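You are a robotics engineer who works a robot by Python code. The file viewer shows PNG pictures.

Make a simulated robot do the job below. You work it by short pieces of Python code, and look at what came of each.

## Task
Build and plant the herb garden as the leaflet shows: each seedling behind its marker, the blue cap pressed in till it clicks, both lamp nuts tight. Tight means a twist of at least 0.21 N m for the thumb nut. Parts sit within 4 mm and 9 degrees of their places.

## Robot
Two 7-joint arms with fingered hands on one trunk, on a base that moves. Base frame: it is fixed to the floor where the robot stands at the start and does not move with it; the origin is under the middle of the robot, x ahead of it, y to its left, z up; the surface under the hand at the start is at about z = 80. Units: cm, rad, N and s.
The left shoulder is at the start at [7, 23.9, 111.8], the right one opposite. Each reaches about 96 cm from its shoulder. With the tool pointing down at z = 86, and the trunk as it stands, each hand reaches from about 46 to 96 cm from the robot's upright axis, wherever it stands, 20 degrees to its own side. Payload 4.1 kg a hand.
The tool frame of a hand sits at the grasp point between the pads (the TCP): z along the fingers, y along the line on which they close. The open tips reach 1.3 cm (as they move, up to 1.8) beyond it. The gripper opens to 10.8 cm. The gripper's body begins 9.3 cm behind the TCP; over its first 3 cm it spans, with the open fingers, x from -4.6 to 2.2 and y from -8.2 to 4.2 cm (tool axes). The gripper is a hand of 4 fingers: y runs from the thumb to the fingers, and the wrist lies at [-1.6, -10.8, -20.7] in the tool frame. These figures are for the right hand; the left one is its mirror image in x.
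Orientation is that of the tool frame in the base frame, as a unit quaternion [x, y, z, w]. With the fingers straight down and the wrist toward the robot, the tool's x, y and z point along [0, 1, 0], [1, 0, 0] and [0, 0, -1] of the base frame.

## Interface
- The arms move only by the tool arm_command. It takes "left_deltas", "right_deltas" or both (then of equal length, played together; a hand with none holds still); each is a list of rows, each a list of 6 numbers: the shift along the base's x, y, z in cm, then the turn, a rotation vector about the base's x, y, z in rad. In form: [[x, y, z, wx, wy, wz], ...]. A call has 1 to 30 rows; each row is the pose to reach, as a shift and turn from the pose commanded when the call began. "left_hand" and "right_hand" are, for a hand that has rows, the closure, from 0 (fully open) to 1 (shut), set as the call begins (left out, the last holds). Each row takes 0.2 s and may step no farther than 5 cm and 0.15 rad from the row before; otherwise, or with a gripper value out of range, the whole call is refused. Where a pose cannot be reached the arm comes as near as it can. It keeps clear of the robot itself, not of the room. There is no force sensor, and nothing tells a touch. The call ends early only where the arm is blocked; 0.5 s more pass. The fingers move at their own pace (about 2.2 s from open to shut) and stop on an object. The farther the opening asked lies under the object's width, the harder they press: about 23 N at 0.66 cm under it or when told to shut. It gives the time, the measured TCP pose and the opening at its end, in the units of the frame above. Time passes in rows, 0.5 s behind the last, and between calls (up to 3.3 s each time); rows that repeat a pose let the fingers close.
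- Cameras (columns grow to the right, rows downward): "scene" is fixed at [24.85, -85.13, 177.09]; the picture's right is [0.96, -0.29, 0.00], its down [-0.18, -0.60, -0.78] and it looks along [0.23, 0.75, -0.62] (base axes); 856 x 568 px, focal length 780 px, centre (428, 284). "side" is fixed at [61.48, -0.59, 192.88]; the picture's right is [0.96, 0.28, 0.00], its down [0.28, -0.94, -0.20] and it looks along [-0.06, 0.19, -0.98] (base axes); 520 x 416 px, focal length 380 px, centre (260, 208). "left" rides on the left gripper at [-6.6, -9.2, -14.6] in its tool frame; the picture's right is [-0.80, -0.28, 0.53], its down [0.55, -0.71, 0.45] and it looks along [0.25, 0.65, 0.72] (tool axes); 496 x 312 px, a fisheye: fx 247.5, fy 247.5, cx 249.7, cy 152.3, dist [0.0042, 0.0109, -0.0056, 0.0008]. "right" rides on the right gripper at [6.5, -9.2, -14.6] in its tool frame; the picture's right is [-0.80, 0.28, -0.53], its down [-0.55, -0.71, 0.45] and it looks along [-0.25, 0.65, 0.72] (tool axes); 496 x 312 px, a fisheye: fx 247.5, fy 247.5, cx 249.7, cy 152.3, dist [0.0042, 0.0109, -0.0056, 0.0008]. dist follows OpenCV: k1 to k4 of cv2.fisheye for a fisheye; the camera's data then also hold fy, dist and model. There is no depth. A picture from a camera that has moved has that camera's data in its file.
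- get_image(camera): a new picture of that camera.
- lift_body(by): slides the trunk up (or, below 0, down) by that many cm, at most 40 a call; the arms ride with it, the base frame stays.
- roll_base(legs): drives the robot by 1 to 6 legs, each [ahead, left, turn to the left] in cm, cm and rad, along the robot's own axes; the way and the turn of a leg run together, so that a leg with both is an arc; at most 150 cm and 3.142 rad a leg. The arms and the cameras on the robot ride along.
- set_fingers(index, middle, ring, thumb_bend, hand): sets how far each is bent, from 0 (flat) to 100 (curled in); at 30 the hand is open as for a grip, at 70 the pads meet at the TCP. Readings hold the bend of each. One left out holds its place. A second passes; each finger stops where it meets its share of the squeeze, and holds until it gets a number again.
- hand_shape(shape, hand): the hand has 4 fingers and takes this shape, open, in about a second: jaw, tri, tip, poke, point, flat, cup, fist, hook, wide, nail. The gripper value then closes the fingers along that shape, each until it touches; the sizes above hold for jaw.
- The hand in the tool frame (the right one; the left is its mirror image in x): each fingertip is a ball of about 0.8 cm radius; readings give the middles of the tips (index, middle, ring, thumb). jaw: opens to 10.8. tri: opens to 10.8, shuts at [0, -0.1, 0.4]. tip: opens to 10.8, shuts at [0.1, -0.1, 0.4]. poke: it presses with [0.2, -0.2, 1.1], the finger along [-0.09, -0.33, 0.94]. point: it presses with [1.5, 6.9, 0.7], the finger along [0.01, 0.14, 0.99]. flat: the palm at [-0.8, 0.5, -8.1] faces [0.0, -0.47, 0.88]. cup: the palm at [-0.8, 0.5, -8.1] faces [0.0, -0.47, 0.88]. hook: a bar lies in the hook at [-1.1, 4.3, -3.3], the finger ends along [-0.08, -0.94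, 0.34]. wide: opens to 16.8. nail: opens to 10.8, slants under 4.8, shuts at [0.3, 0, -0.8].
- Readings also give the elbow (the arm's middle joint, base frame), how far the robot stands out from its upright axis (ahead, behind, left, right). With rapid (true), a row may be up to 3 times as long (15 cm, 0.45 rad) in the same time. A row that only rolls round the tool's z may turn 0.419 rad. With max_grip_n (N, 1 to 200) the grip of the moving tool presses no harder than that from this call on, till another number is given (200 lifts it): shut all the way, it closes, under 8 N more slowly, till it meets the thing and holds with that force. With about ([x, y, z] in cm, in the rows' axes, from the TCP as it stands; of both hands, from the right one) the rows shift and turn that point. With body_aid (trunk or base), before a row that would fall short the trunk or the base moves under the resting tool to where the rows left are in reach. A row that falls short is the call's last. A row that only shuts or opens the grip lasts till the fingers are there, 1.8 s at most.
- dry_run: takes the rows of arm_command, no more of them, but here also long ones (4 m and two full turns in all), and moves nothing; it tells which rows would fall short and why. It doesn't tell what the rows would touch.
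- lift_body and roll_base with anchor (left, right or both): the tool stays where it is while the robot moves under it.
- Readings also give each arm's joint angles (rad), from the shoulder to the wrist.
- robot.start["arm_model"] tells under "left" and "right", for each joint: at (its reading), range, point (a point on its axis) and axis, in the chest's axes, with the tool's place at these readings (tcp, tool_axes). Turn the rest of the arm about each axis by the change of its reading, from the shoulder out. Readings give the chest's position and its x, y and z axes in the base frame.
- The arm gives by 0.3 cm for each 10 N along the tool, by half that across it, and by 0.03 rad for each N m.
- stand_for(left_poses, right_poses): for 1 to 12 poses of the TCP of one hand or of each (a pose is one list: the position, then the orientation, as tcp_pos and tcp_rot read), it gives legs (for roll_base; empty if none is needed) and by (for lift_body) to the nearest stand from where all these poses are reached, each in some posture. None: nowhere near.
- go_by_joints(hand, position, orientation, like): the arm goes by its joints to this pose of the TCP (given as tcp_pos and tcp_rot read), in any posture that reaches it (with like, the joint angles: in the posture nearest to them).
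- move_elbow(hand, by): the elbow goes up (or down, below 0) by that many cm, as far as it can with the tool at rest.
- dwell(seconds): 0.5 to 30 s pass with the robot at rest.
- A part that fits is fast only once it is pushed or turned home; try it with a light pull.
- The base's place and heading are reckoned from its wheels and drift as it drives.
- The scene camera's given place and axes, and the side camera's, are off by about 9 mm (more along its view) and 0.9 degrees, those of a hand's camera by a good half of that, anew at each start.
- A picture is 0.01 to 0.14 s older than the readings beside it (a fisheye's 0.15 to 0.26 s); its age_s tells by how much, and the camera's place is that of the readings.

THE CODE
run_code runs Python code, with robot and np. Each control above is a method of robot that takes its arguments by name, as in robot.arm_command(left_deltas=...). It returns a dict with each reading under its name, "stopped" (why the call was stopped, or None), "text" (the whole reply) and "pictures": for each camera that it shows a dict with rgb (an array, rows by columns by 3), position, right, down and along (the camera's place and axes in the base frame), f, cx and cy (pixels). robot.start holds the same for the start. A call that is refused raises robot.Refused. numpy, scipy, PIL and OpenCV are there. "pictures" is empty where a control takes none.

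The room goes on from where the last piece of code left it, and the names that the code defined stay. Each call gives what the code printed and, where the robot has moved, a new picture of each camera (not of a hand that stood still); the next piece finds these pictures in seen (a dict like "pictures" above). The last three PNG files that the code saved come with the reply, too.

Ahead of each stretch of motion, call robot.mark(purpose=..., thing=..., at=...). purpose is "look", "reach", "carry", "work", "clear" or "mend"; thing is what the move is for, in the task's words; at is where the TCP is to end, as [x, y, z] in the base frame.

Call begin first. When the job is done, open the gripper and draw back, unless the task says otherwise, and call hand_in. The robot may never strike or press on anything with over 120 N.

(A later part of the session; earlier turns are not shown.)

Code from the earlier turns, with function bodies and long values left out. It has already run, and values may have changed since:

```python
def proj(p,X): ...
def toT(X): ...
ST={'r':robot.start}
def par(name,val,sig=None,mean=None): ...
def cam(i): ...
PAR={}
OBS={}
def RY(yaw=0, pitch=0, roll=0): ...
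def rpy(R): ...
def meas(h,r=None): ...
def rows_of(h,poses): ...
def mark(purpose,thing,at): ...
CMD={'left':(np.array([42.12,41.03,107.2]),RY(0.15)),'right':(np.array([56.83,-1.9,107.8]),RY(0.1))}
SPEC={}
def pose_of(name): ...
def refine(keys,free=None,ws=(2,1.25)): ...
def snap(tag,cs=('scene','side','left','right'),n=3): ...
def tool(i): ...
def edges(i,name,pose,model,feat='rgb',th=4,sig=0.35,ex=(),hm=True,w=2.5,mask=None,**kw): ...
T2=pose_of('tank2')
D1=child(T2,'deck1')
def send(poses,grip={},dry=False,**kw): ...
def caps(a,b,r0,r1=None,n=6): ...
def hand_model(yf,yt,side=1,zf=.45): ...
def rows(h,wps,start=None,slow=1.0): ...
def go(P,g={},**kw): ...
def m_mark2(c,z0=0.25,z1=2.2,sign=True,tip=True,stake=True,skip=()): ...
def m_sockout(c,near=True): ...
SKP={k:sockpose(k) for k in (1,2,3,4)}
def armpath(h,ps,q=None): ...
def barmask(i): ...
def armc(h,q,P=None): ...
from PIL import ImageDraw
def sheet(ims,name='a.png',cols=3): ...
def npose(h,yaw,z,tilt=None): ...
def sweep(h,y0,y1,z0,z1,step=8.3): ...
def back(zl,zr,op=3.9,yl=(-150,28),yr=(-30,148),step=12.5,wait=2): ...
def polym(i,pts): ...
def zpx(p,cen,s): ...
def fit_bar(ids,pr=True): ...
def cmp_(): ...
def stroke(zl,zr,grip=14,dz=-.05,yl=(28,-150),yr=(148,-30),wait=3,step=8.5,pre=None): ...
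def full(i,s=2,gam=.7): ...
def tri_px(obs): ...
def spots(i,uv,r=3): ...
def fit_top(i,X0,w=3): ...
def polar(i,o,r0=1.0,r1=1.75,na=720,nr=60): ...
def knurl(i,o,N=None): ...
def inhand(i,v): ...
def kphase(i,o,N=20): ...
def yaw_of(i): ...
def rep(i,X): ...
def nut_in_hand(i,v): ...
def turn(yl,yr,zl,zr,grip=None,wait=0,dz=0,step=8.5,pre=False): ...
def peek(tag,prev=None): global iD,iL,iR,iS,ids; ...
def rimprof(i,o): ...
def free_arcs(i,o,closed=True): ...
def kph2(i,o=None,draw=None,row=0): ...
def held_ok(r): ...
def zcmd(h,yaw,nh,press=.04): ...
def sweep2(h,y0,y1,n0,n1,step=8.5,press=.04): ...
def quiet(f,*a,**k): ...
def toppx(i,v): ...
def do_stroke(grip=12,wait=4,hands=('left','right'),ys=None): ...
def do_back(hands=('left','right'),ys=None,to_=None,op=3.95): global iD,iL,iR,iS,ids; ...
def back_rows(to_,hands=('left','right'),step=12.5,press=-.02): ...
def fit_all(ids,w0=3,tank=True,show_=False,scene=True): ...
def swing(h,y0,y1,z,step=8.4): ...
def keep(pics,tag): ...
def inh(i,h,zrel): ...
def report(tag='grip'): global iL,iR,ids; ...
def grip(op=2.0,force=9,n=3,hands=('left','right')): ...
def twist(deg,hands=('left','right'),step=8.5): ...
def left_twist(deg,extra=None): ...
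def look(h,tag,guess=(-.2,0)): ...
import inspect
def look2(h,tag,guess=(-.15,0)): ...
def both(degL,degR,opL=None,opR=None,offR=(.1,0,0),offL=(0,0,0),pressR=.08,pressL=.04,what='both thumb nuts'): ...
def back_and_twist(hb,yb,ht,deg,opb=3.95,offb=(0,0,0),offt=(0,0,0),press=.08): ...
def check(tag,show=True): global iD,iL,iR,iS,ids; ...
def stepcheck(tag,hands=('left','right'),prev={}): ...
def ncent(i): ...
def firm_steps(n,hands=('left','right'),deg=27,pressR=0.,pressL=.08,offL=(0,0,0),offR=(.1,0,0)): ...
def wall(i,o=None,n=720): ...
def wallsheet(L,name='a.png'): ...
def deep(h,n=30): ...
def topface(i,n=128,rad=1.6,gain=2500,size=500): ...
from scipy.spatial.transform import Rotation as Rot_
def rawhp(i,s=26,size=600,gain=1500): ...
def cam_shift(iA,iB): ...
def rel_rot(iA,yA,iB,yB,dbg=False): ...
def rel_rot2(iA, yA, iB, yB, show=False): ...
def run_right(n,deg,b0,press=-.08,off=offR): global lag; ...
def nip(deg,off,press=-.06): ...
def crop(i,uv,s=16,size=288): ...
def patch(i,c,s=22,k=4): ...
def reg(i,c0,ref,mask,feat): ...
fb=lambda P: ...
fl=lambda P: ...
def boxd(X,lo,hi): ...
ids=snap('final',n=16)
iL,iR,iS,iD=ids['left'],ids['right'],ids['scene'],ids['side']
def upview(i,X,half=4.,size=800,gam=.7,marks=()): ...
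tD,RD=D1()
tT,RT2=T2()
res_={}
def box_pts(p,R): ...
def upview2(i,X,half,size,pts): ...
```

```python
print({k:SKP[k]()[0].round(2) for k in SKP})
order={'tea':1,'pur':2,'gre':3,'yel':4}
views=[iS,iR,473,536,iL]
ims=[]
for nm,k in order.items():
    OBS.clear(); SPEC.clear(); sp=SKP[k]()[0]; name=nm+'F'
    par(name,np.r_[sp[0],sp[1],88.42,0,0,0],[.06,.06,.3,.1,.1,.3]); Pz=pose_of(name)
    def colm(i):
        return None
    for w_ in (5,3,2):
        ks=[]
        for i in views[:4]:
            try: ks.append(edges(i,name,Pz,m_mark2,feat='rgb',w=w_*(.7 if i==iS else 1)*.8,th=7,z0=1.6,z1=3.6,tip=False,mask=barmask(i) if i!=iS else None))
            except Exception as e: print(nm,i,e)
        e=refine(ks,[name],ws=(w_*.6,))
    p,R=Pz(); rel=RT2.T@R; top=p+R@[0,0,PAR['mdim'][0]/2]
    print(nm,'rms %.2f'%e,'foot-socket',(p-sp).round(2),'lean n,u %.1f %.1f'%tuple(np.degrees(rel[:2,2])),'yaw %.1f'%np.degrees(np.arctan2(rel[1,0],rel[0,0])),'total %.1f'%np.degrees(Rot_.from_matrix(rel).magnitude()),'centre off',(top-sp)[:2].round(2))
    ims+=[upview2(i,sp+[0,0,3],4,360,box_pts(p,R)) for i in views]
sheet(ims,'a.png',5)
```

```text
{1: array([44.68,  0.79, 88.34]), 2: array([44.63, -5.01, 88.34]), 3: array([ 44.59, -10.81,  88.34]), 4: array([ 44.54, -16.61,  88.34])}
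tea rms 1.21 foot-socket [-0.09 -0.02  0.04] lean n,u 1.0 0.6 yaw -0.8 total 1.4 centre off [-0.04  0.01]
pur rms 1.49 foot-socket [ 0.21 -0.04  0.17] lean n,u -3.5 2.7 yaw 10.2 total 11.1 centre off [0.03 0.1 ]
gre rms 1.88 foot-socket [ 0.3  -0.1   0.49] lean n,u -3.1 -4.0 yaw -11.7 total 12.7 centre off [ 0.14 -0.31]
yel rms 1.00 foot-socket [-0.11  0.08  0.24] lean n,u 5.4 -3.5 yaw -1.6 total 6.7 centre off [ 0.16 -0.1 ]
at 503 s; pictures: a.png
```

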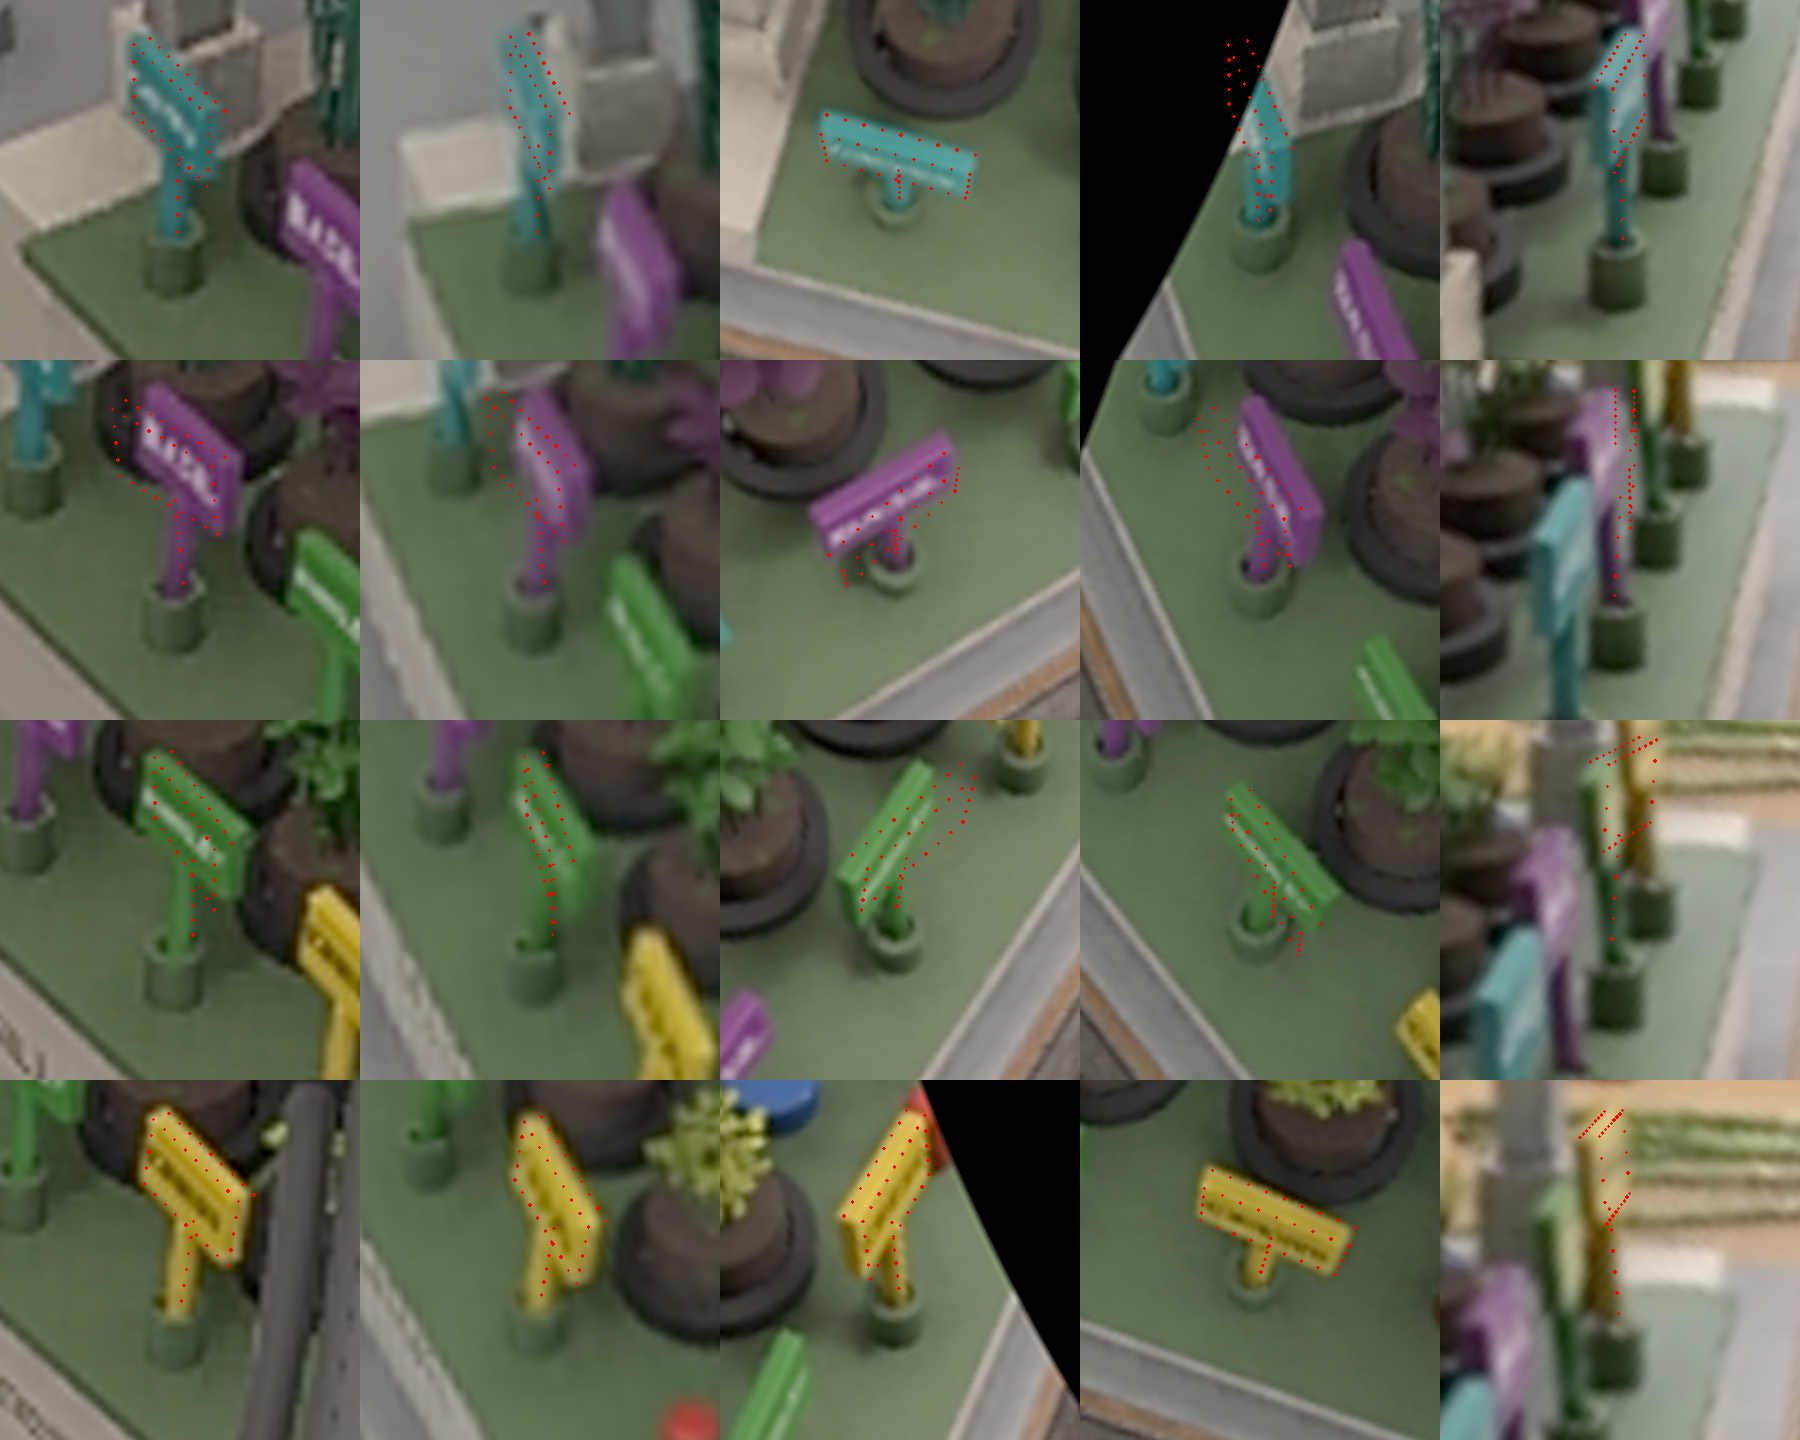

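```python
views=[iS,iR,447,473,533,510,474,iL]
def fit_marker(nm,k,st,feat='rgb',V=views[:7]):
    OBS.clear(); SPEC.clear(); sp=SKP[k]()[0]; name=nm+'F'
    par(name,np.r_[sp[0]-st[0]*.8,sp[1]-st[1]*.8,88.45,-st[1],st[0],st[2]],[.1,.1,.2,.2,.2,.4]); Pz=pose_of(name)
    for w_ in (2.5,1.8,1.3):
        ks=[]
        for i in V:
            uv=proj(cam(i),sp+[0,0,5]); 
            if i!=iS and not(8<uv[0]<488 and 8<uv[1]<304): continue
            ks.append(edges(i,name,Pz,m_mark2,feat=feat,w=w_,th=6,z0=1.7,z1=3.5,tip=False,mask=BM[i]))
        e=refine(ks,[name],ws=(w_*.8,))
    n=sum(len(OBS[k_]['uv']) if isinstance(OBS[k_],dict) and 'uv' in OBS[k_] else 0 for k_ in ks)
    return e,PAR[name].copy(),n
BM={i:(barmask(i) if i!=iS else None) for i in views}
ims=[]
for nm,k in order.items():
    out=[quiet(fit_marker,nm,k,np.radians(st)) for st in ((4.5,0,0),(4.5,-2,5),(3,2,2))]
    print(nm,[(round(o[0],2),np.degrees(o[1][3:]).round(1).tolist()) for o in out])
    e,v,n=min(out,key=lambda o:o[0]); PAR[nm+'F']=v; p,R=pose_of(nm+'F')(); sp=SKP[k]()[0]; rel=RT2.T@R; top=p+R@[0,0,PAR['mdim'][0]/2]
    print('  ',nm,'rms %.2f'%e,'foot-socket',(p-sp).round(2),'lean n,u %.1f %.1f'%tuple(np.degrees(rel[:2,2])),'yaw %.1f'%np.degrees(Rot_.from_matrix(rel).as_rotvec()[2]),'total %.1f'%np.degrees(Rot_.from_matrix(rel).magnitude()),'centre off',(top-sp)[:2].round(2))
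    ims+=[upview2(i,sp+[0,0,3],4,300,box_pts(p,R)) for i in (iS,iR,447,473,533,iL)]
sheet(ims,'a.png',6)
```

```text
tea [(1.26, [-0.6, 1.5, -2.0]), (1.25, [-0.6, 1.5, -2.0]), (1.26, [-0.7, 1.5, -2.0])]
   tea rms 1.25 foot-socket [-0.12 -0.02  0.01] lean n,u 1.5 0.6 yaw -1.8 total 2.5 centre off [-0.05  0.01]
Traceback (most recent call last):
  File "code311", line 17, in <module>
    out=[quiet(fit_marker,nm,k,np.radians(st)) for st in ((4.5,0,0),(4.5,-2,5),(3,2,2))]
         ~~~~~^^^^^^^^^^^^^^^^^^^^^^^^^^^^^^^^
  File "code238", line 12, in quiet
    with contextlib.redirect_stdout(io.StringIO()): return f(*a,**k)
                                                           ~^^^^^^^^
  File "code311", line 12, in fit_marker
    n=sum(len(OBS[k_]['uv']) if isinstance(OBS[k_],dict) and 'uv' in OBS[k_] else 0 for k_ in ks)
  File "code311", line 12, in <genexpr>
    n=sum(len(OBS[k_]['uv']) if isinstance(OBS[k_],dict) and 'uv' in OBS[k_] else 0 for k_ in ks)
                                           ~~~^^^^
KeyError: (541, 'purF')
at 503 s; pictures: none, as the robot has not moved
```

```python
def fit_marker(nm,k,st,feat='rgb',V=views[:7]):
    OBS.clear(); SPEC.clear(); sp=SKP[k]()[0]; name=nm+'F'
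    par(name,np.r_[sp[0]-st[0]*.8,sp[1]-st[1]*.8,88.45,-st[1],st[0],st[2]],[.1,.1,.2,.2,.2,.4]); Pz=pose_of(name)
    for w_ in (2.5,1.8,1.3):
        ks=[]
        for i in V:
            uv=proj(cam(i),sp+[0,0,5]); 
            if i!=iS and not(8<uv[0]<488 and 8<uv[1]<304): continue
            ks.append(edges(i,name,Pz,m_mark2,feat=feat,w=w_,th=4,z0=1.7,z1=3.5,tip=False,mask=BM[i]))
        e=refine(ks,[name],ws=(w_*.8,))
    return e,PAR[name].copy()
ims=[]
for nm,k in order.items():
    out=[quiet(fit_marker,nm,k,np.radians(st),ft) for st,ft in (((4.5,0,0),'chroma'),((4.5,-2,5),'chroma'),((4.5,0,0),'rgb'),((4.5,-2,5),'rgb'))]
    print(nm,[(round(o[0],2),np.degrees(o[1][3:]).round(1).tolist()) for o in out])
    e,v=min(out,key=lambda o:o[0]); PAR[nm+'F']=v; p,R=pose_of(nm+'F')(); sp=SKP[k]()[0]; rel=RT2.T@R; top=p+R@[0,0,PAR['mdim'][0]/2]
    print('  ',nm,'rms %.2f'%e,'foot-socket',(p-sp).round(2),'lean n,u %.1f %.1f'%tuple(np.degrees(rel[:2,2])),'yaw %.1f'%np.degrees(Rot_.from_matrix(rel).as_rotvec()[2]),'total %.1f'%np.degrees(Rot_.from_matrix(rel).magnitude()),'centre off',(top-sp)[:2].round(2))
    ims+=[upview2(i,sp+[0,0,3],4,300,box_pts(p,R)) for i in (iS,iR,447,473,533,iL)]
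sheet(ims,'a.png',6)
```

```text
tea [(1.1, [-0.8, 1.5, -3.1]), (1.11, [-0.8, 1.5, -3.0]), (1.24, [-0.5, 1.4, -2.0]), (1.23, [-0.4, 1.4, -2.0])]
   tea rms 1.10 foot-socket [-0.15 -0.02  0.05] lean n,u 1.6 0.9 yaw -2.9 total 3.4 centre off [-0.07  0.02]
pur [(0.93, [-0.2, 7.1, 0.3]), (0.93, [-0.2, 7.1, 0.3]), (1.44, [1.7, 7.3, 5.8]), (1.42, [0.9, 7.3, 4.8])]
   pur rms 0.93 foot-socket [-0.21  0.01  0.19] lean n,u 7.2 0.3 yaw 0.4 total 7.2 centre off [0.15 0.02]
gre [(0.87, [1.2, 6.6, 1.7]), (0.87, [1.2, 6.6, 1.7]), (1.35, [5.9, 3.5, 3.4]), (1.34, [6.1, 3.4, 3.5])]
   gre rms 0.87 foot-socket [-0.23 -0.07  0.19] lean n,u 6.6 -1.1 yaw 1.8 total 7.0 centre off [ 0.1  -0.13]
yel [(0.68, [2.3, 6.6, -3.2]), (0.68, [2.4, 6.6, -3.2]), (0.77, [2.8, 6.5, -2.2]), (0.73, [2.6, 6.6, -2.3])]
   yel rms 0.68 foot-socket [-0.19  0.01  0.2 ] lean n,u 6.7 -2.3 yaw -3.1 total 7.7 centre off [ 0.14 -0.1 ]
at 503 s; pictures: a.png
```

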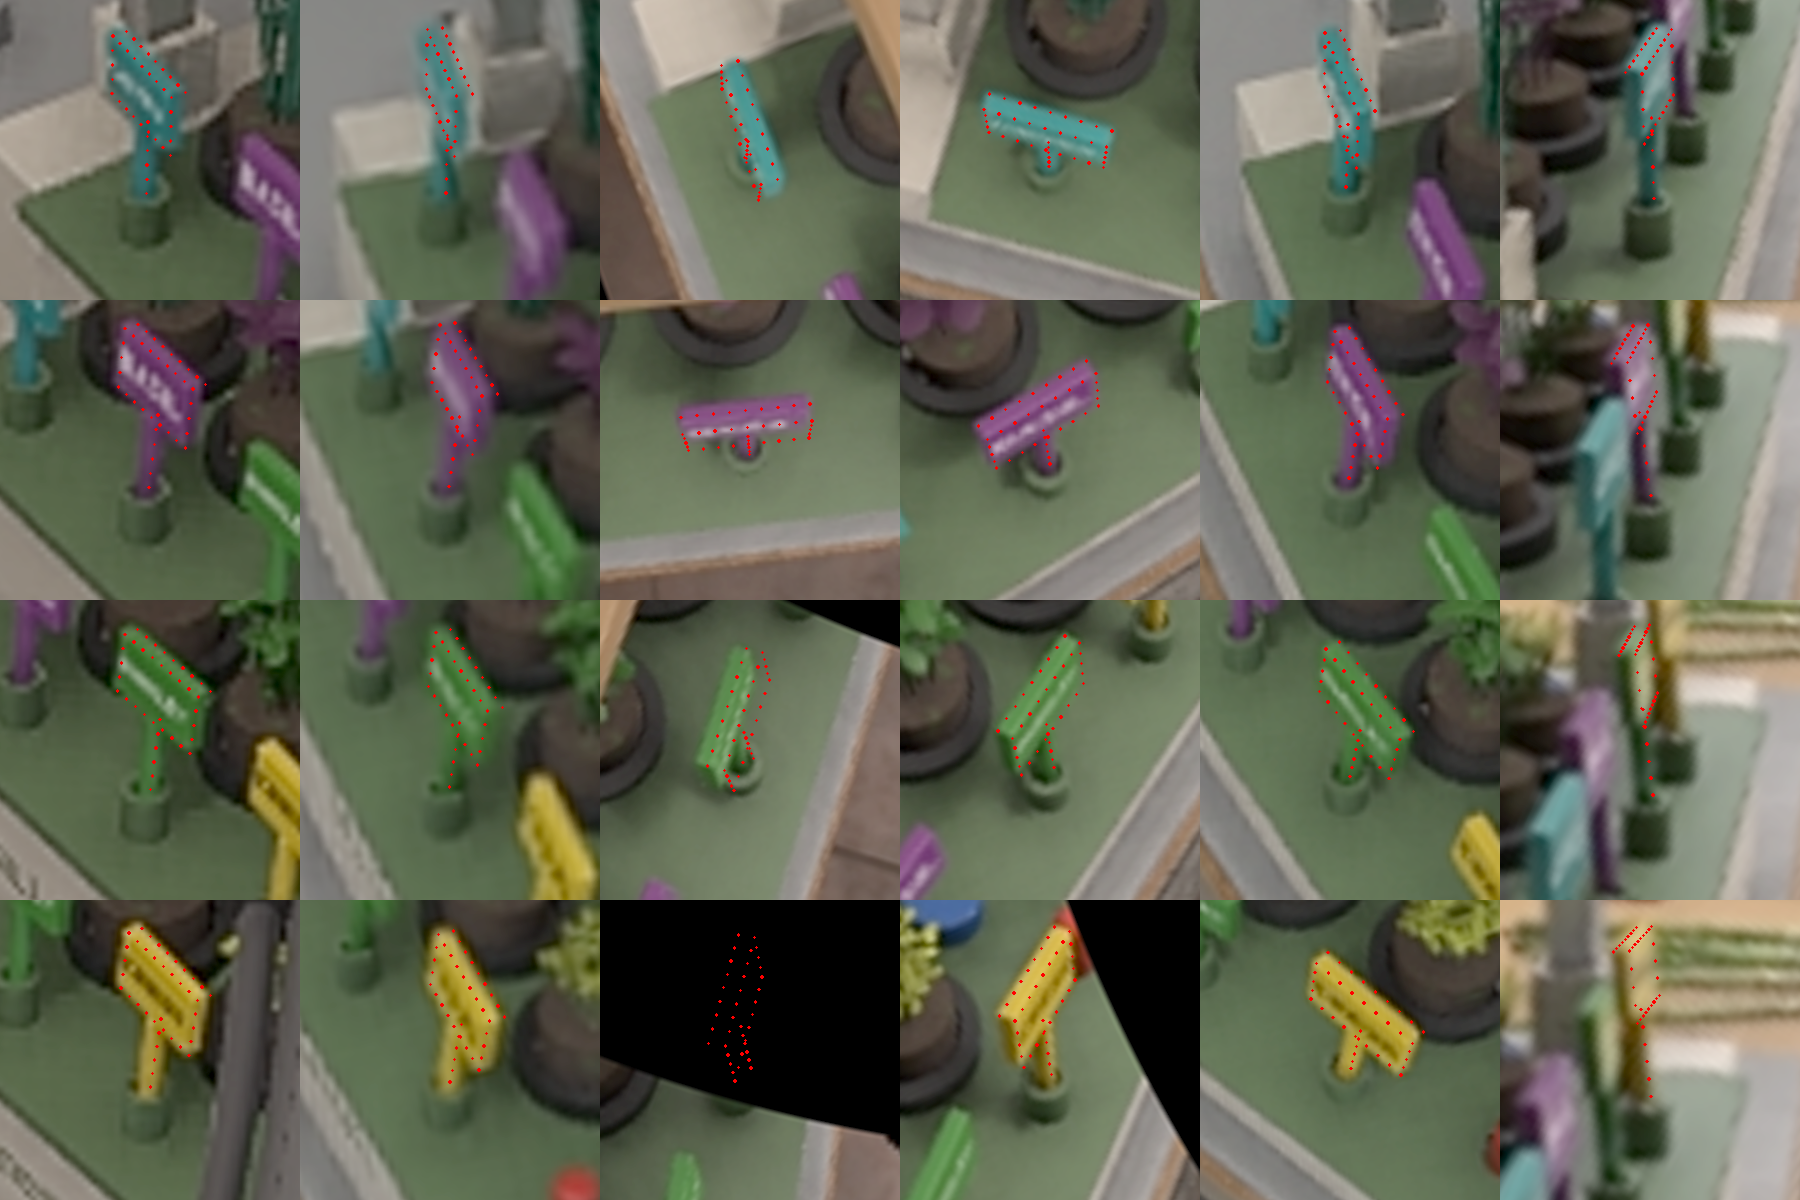

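```python
print(PAR['pdim'],PAR['sdim'])
print(ST['r']['trunk travel left (down, up)'])
print([j['range'] for j in (robot.start['arm_model']['right']['joints'] if 'joints' in robot.start['arm_model']['right'] else [])] or robot.start['arm_model']['right'])
dd=PAR['ddim']; C_=[tD+RD@[dd[6],dd[4]-k*dd[5],0] for k in range(4)]; print(np.round(C_,2))
ims=[]
for c_ in C_:
    ims+=[upview2(i,c_+[0,0,2],4,300,[c_+[1.7*np.cos(a),1.7*np.sin(a),.6] for a in np.linspace(0,6.28,24)]+[c_+[0,0,z] for z in np.linspace(0,5,6)]) for i in (iS,471,iR,473,533,iD)]
sheet(ims,'a.png',6)
```

```text
[5.2  2.42 0.96 1.79 2.05 1.58] [5.97 1.69 1.31]
[-63.5, 30.5]
{'at': [1.70362, 0.60179, -1.04824, 1.53868, -1.99229, 1.65073, -1.91428], 'range': [[-1.15192, 2.96706], [-0.40143, 2.56563], [-2.56563, 2.56563], [0.03491, 2.51327], [-2.86234, 2.86234], [-2.00713, 2.00713], [-3.00197, 3.00197]], 'point': [[6.61, -16.79, 0.02], [8.75, -23.42, 2.37], [19.62, -26.26, 4.8], [45.56, -29.9, 11.29], [50.83, -20.86, 14.78], [50.86, 2.39, 17.13], [54.19, 2.41, 12.75]], 'axis': [[-0.001, -0.9559, 0.2936], [0.1357, -0.2911, -0.947], [0.9457, -0.247, 0.2114], [-0.2651, -0.2091, 0.9413], [0.2186, 0.9377, 0.2699], [-0.7485, 0.3386, -0.5701], [0.6066, 0.0023, -0.795]], 'slides': [False, False, False, False, False, False, False], 'tcp': [61.8, 4.07, -3.5], 'tool_axes': [[0.0001, 1.0, 0.003], [1.0, -0.0001, 0.006], [0.006, 0.003, -1.0]]}
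[[ 50.25   0.74  88.28]
 [ 50.2   -5.06  88.28]
 [ 50.16 -10.86  88.28]
 [ 50.11 -16.66  88.28]]
at 503 s; pictures: a.png
```

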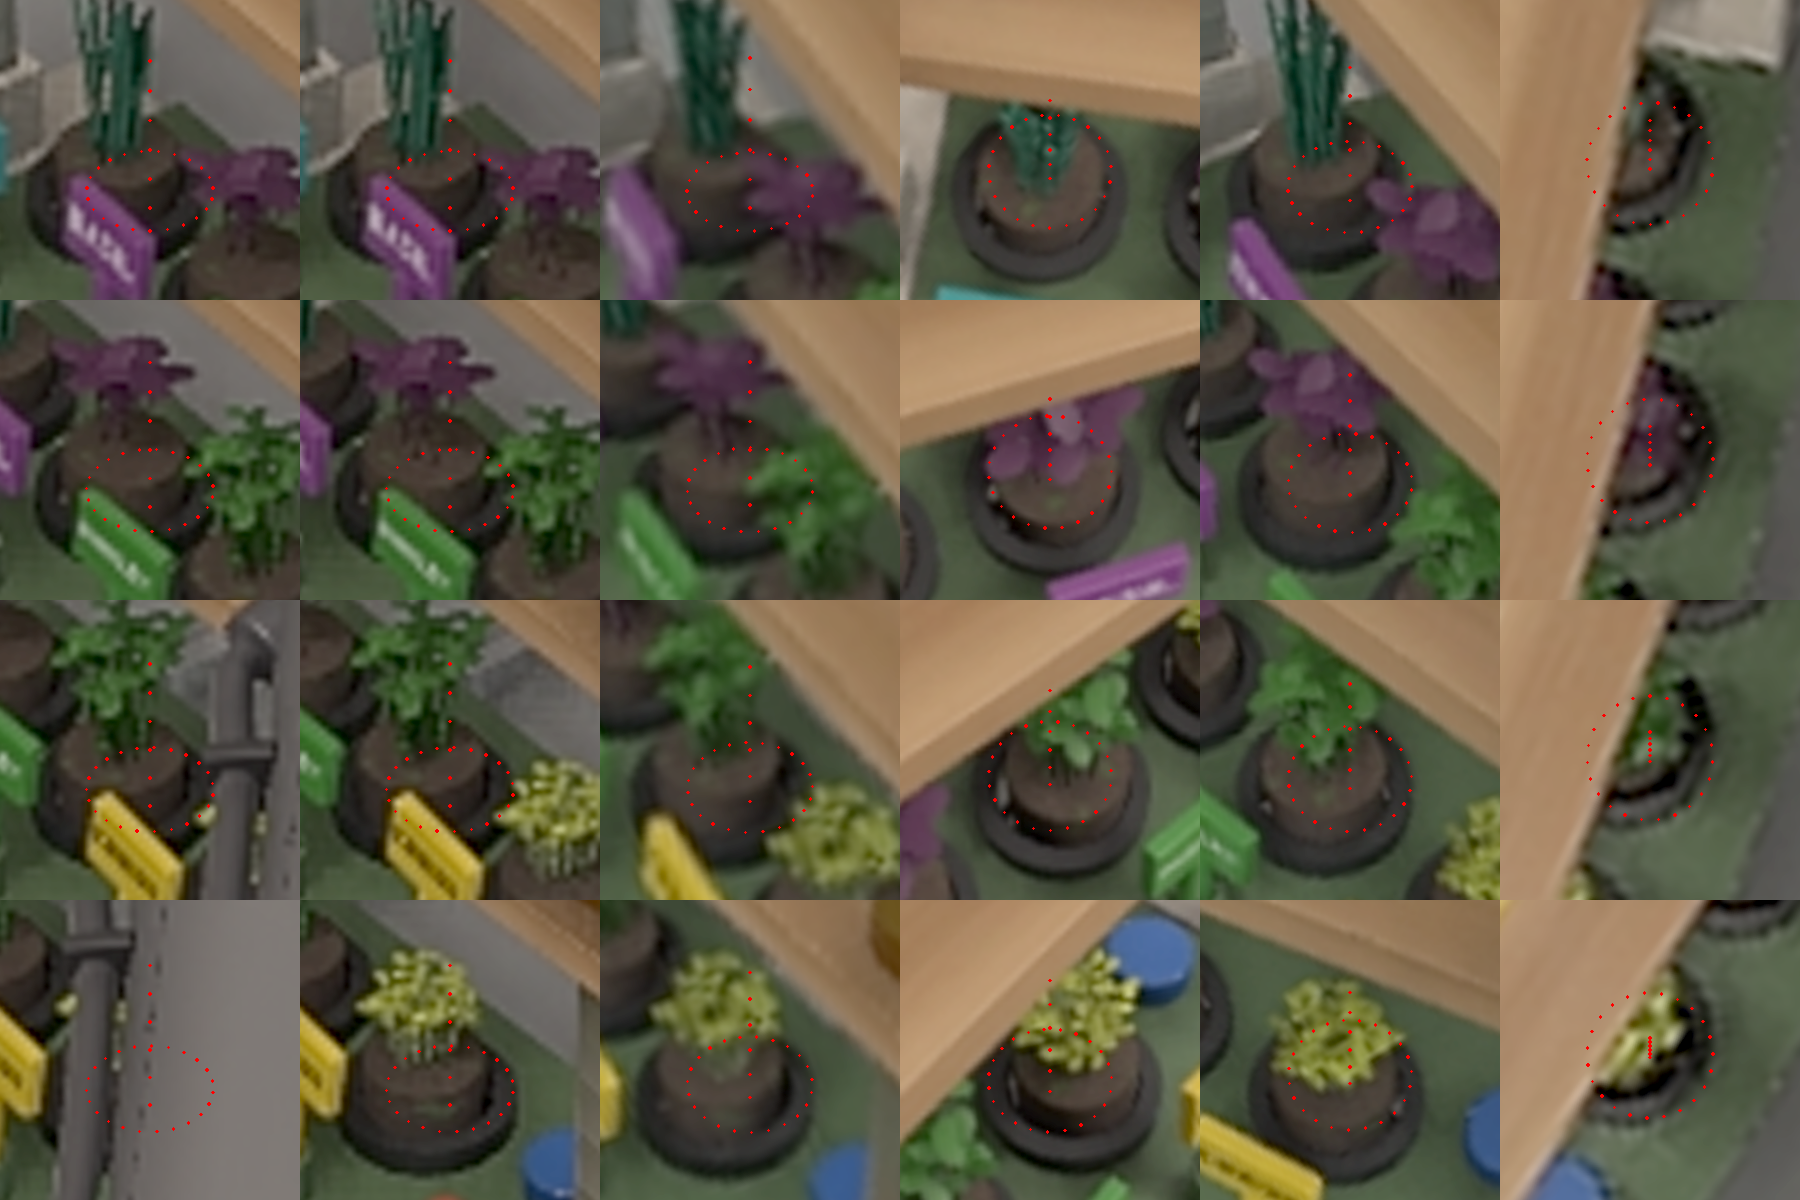

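```python
Rn=RY(0,-38,0); tips=np.array(ST['r']['right_fingertips']); print(tips)
TM=np.array([-.05,6.15,.4]); ZT=94.28
SK={k:SKP[k]()[0] for k in SKP}
def fpose(k,dn,dz,corr=np.zeros(3),du=0): return (np.array([SK[k][0]+dn,SK[k][1]+du,ZT+dz])-Rn@TM+corr,Rn)
for k in (4,3,2): print(k,fpose(k,1.85,.3)[0].round(1))
app=rows('right',[(fpose(4,-3.5,4.5)[0],Rn,4.2,2.5),(fpose(4,1.85,1.7)[0],Rn,2,0)]); print(len(app))
def hand_open(side=1):
    S=hand_model(6.15,-6.1,side).tolist()
    for x in (.9,-1.): S+=[(side*a[0],*a[1:]) for a in caps((x,3.5,-8.3),(x,6.7,-3.8),1.1,1.1)+caps((x,6.7,-3.8),(x,6.9,-1.6),1,.9)]
    return np.array(S)
SO_=hand_open()
def clear(ps):
    o=[]
    for p,R in ps:
        X=SO_[:,:3]@R.T+p
        f=lambda lo,hi:round(float((boxd(X,np.array(lo),np.array(hi))-SO_[:,3]).min()),1)
        o.append((f([46,-27.8,101.2],[50.3,8,104.2]),f([42.5,-27.5,70],[54,7.5,89.8]),f([44.2,-18.7,89],[45.4,2.8,94.3]),f([47,-26.6,88],[49.2,-24.4,102]),f([41,-80,0],[100,60,81.2])))
    return np.array(o)
print(clear(app).T)
for lift_ in (16,22):
    sh=np.array([0,0,lift_]); p0,R0_=CMD['right']
    ps=[(p0-sh*a,R0_) for a in np.linspace(.2,1,5)]+[(p-sh,R) for p,R in app]+[(fpose(k,1.2,.3)[0]-sh,Rn) for k in (4,3,2)]
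    d=robot.dry_run(right_deltas=rows_of('right',ps[:30])); print(lift_,len(ps),d['text'][:330]); print(np.round(armpath('right',ps)[-3:],2))
```

```text
[[ 0.87  6.09  0.39]
 [-0.91  6.22  0.54]
 [-2.74 -0.83 -6.08]
 [-0.75 -6.18  0.19]]
4 [ 41.3 -16.6  91.1]
3 [ 41.3 -10.8  91.1]
2 [41.4 -5.  91.1]
13
[[12.  10.4  7.9  5.   2.7  0.6  0.6  1.9  3.   2.9  2.1  1.6  1.3]
 [25.2 23.7 20.5 16.9 13.7 11.5 10.4  9.9  9.2  7.5  6.5  5.6  4.9]
 [25.9 24.2 21.4 18.  14.7 11.6  8.7  6.3  5.1  3.4  2.   1.2  1.1]
 [14.5 12.9 10.4  7.4  4.9  3.   2.4  4.4  6.5  7.1  6.4  6.   5.9]
 [29.3 28.  25.9 23.3 20.9 18.6 16.5 14.7 13.6 11.7  9.8  8.1  7.4]]
16 21 right hand would fall short: row 11, 12, 13, 14, 15, 16, 17, 18, 19, 20, 21 (row 11: joint 1, 2 at its end (1 is at the shoulder); short by 3.0 cm and 0.07 rad; another posture of the arm reaches the last pose; with body_aid the robot looks for a place from which the rows are in reach)
right fingertips at the last pose, as now b
[[ 0.71  0.71 -1.82  2.16 -0.73 -1.78  1.92]
 [ 0.72  0.54 -1.79  2.09 -0.68 -1.84  1.86]
 [ 0.74  0.38 -1.76  1.99 -0.64 -1.88  1.82]]
22 21 every row is in reach
right fingertips at the last pose, as now bent (base frame): [[43.4, 15.0, 72.7], [44.3, 13.4, 72.7], [36.3, 7.9, 73.5], [35.2, 9.6, 65.3]]
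[[ 0.39  0.67 -1.53  1.97 -0.91 -1.49  1.82]
 [ 0.41  0.51 -1.54  1.9  -0.9  -1.54  1.75]
 [ 0.43  0.36 -1.54  1.8  -0.88 -1.58  1.71]]
at 503 s; pictures: scene, side
```

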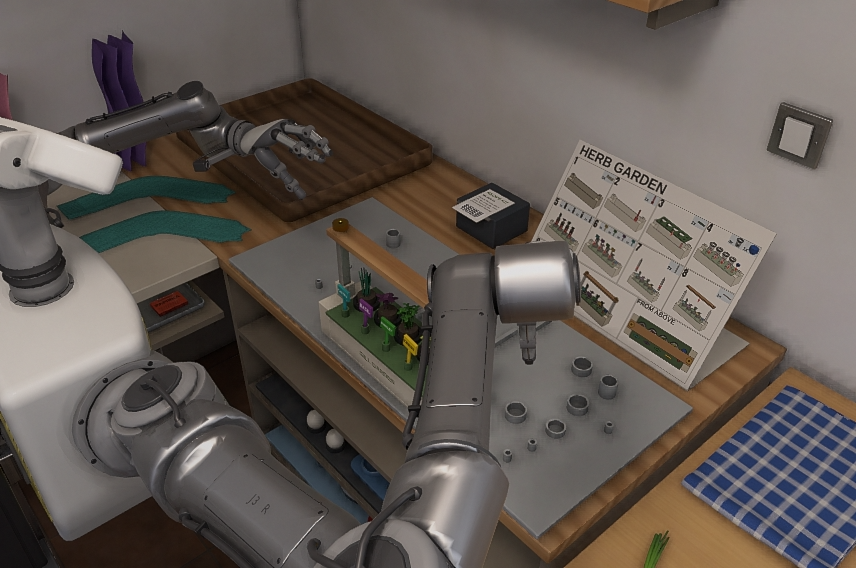

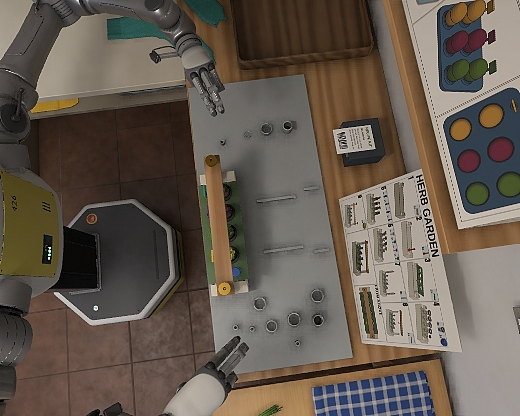

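```python
Rn=RY(0,-40,0)
mark('mend','leaning markers',fpose(4,1.85,1.5)[0])
r=robot.lift_body(by=22,anchor='both'); ST['r']=r; print(r['stopped'],r['time'],r['trunk travel left (down, up)'])
for h in('left','right'): print(h,(meas(h)[0]-CMD[h][0]).round(2),np.round(np.array(rpy(meas(h)[1]))-rpy(CMD[h][1]),2),r[h+'_joint angles'],toT(np.array(r[h+'_elbow'])).round(1))
app=rows('right',[(fpose(4,-6.5,7,du=-6)[0],RY(5,-38,0),4.2,4),(fpose(4,-1.5,2.0)[0],Rn,3,1.5),(fpose(4,1.85,1.5)[0],Rn,1.5,0)]); print(len(app)); print(clear(app).T)
d=send({'right':app},dry=True); print(d['text'][:200])
qs=armpath('right',app); print(np.array([armc('right',q) for q in qs]).min(0),np.round(qs[-1],2))
```

```text
None 507.1 [-85.5, 8.5]
left [-0.1   0.2  -0.13] [-0.27  0.01  0.31] [0.241, 1.021, -0.291, 1.712, 2.693, -0.878, -1.583] [ 11.6  48.9 115.3]
right [ 0.04 -0.16 -0.03] [ 0.09 -0.24 -0.25] [1.227, 1.833, -1.751, 2.34, 0.389, -0.161, 1.115] [  7.6 -67.1 145.1]
15
[[12.1 10.8  8.6  5.9  3.5  2.5  3.6  5.   5.6  4.7  3.7  3.4  3.   2.   1.5]
 [25.3 24.1 21.4 18.2 15.5 13.6 12.8 12.1 10.5  8.7  7.   5.9  5.4  5.2  4.7]
 [25.9 24.5 22.1 19.1 16.2 13.4 11.   9.3  7.5  5.4  3.3  1.8  0.9  0.7  0.9]
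 [14.6 13.3 11.1  8.4  6.1  5.   5.1  6.3  6.7  6.6  6.4  6.6  6.3  6.   5.9]
 [29.4 28.1 26.2 23.8 21.6 19.7 18.2 17.1 15.7 13.6 11.5  9.8  8.3  7.3  6.8]]
every row is in reach
right fingertips at the last pose, as now bent (base frame): [[48.7, 4.5, 95.9], [49.5, 2.9, 95.9], [41.5, -2.6, 96.4], [40.7, -0.8, 88.2]]
[33.5 23.2 20.2 20.7 11.2] [ 0.38  0.66 -1.5   1.98 -0.94 -1.48  1.79]
at 507 s; pictures: scene, side
```

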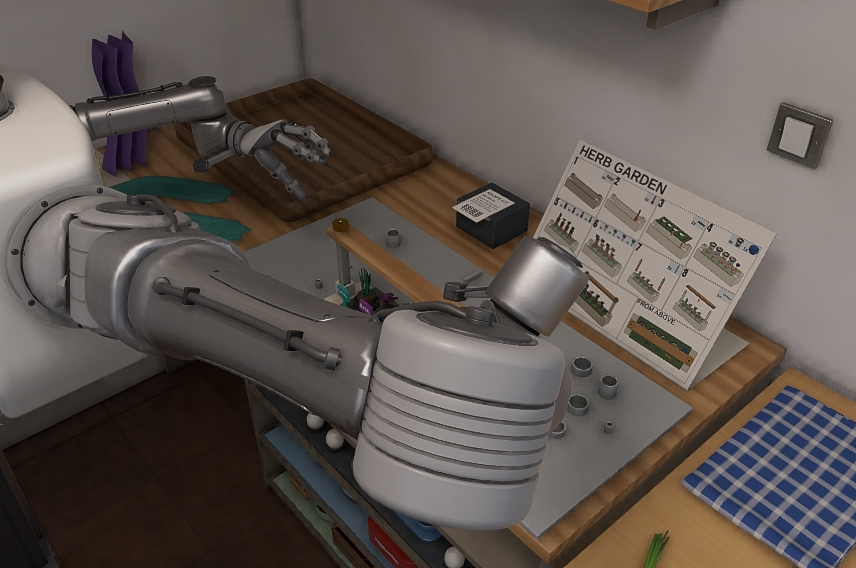

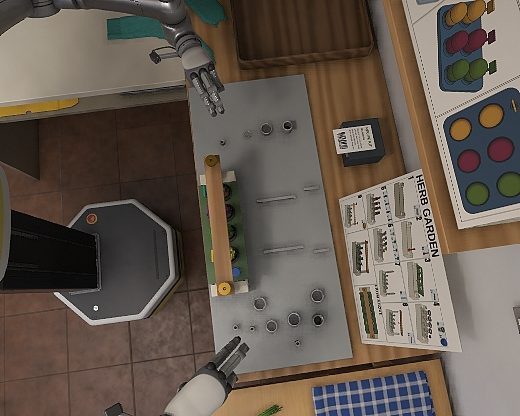

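```python
app=rows('right',[(fpose(4,-8,7.5,du=-7)[0],RY(5,-38,0),4.0,4),(fpose(4,-1.2,2.2)[0],Rn,3,0)]); print(len(app)); print(clear(app).T)
mark('mend','leaning markers',app[-1][0]); go({'right':app})
ids=snap('hover',n=6); iL,iR,iS,iD=ids['left'],ids['right'],ids['scene'],ids['side']
print(ST['r']['right_fingertips'])
sheet([full(iR,2),full(iL,2)],'a.png',1)
```

```text
13
[[12.1 10.6  8.3  5.6  3.8  3.7  5.3  6.7  6.6  5.   3.7  3.2  3.2]
 [25.3 23.9 21.1 18.1 15.8 14.4 13.7 12.4 10.7  8.8  7.1  6.1  5.8]
 [25.9 24.3 21.7 18.9 16.1 13.6 11.6 10.2  8.1  5.6  3.4  1.9  1.4]
 [14.6 13.1 10.8  8.2  6.4  5.9  6.7  7.9  7.7  6.8  6.4  6.6  6.7]
 [29.3 28.  25.9 23.6 21.7 20.1 18.9 18.  16.2 13.8 11.5  9.9  9.3]]
13 rows
right at [ 38.2  -16.56  93.01] rpy [  0.28 -40.06  -0.2 ] err [-0.17  0.    0.18] [ 0.21 -0.06 -0.02] open 10.56 bend [30.0, 30.0, 95.0, 31.0] t 510.8
hover {'scene': 542, 'side': 543, 'left': 544, 'right': 545}
[[0.87, 6.09, 0.39], [-0.91, 6.22, 0.54], [-2.74, -0.83, -6.08], [-0.75, -6.18, 0.19]]
at 511 s; pictures: scene, right, side, a.png
```

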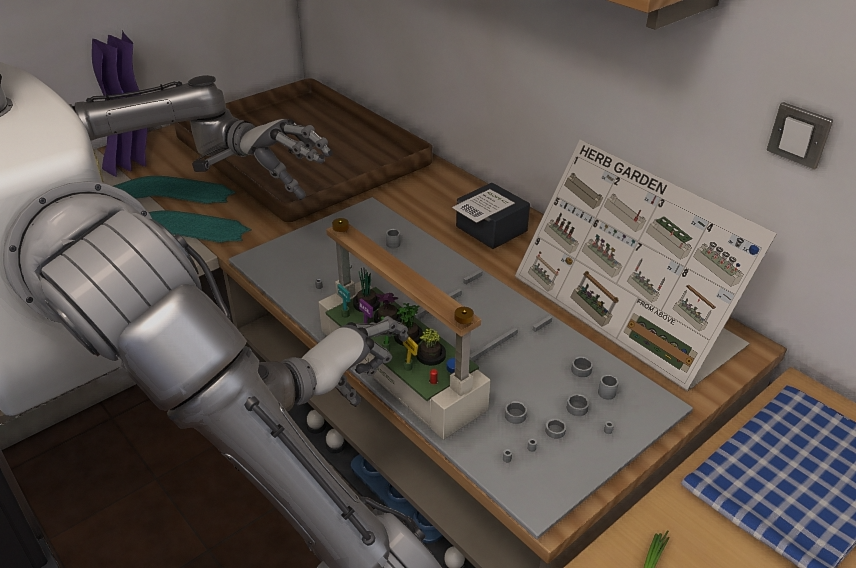

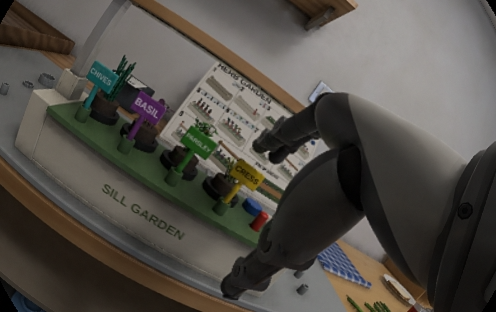

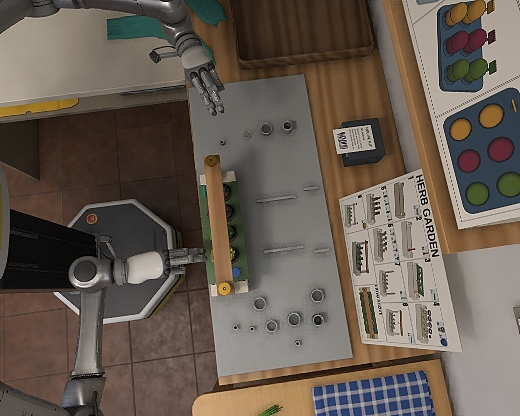

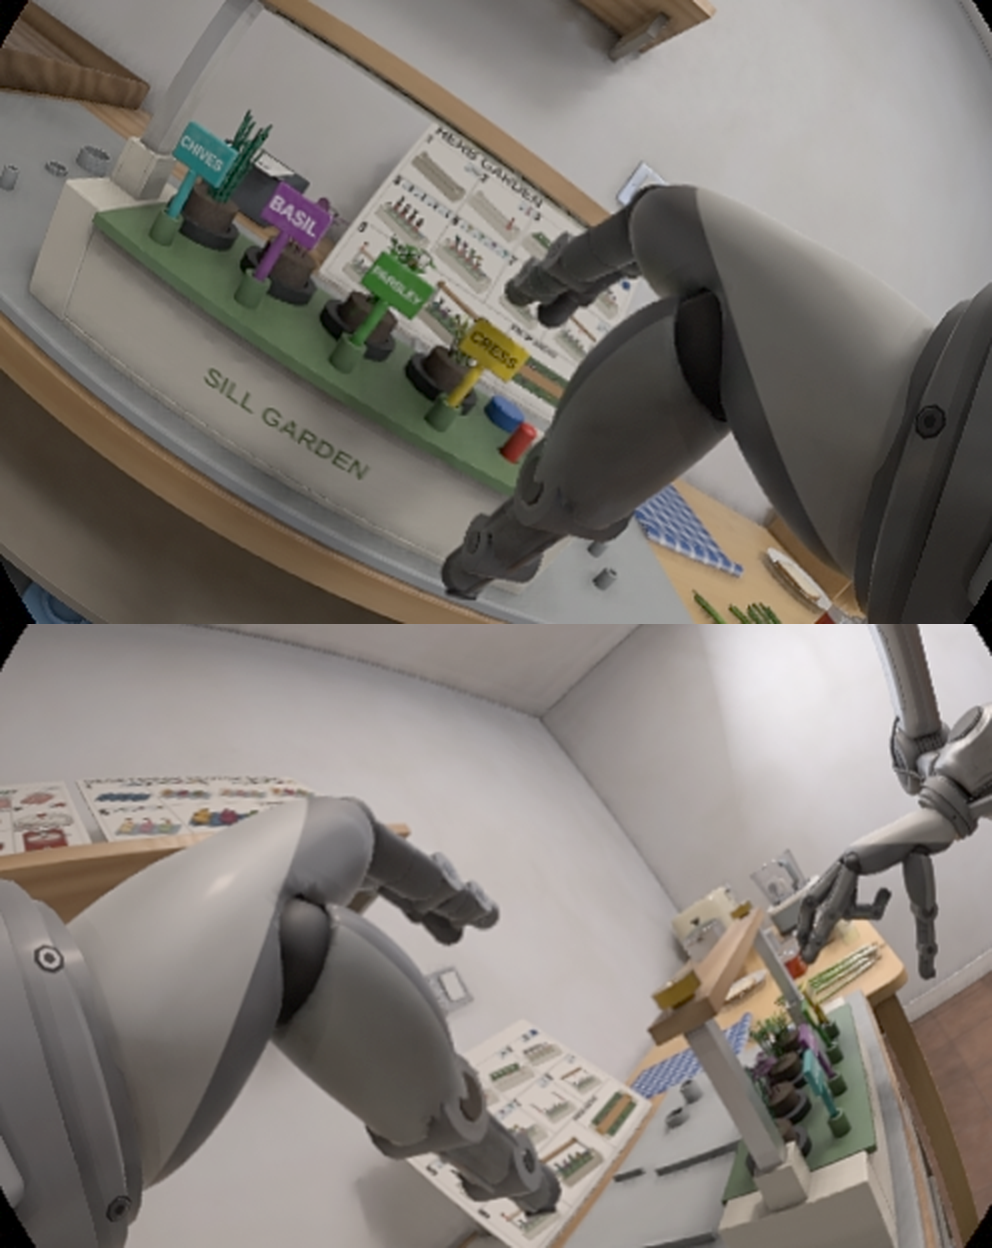

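```python
t,R=meas('right'); TP=t+np.array(ST['r']['right_fingertips'])[:2]@R.T; print(TP.round(2))
def circ(i,C,r=.8):
    v=C-cam(i)['position']; v/=np.linalg.norm(v); a=np.cross(v,[0,0,1]); a/=np.linalg.norm(a); b=np.cross(v,a); return [C+r*(np.cos(q)*a+np.sin(q)*b) for q in np.linspace(0,6.28,20)]
allm=np.vstack([box_pts(*pose_of(nm+'F')()) for nm in order])
ims=[upview2(i,np.array([44.3,-14.5,94.]),6.5,600,list(allm)+circ(i,TP[0])+circ(i,TP[1])) for i in (iR,iS,iL)]
sheet(ims,'a.png',3)
upview2(iR,np.array([44.3,-8,91.]),13,1200,list(allm)).save('b.png')
```

```text
[[ 43.11 -15.7   96.63]
 [ 43.31 -17.48  96.6 ]]
at 511 s; pictures: a.png, b.png
```

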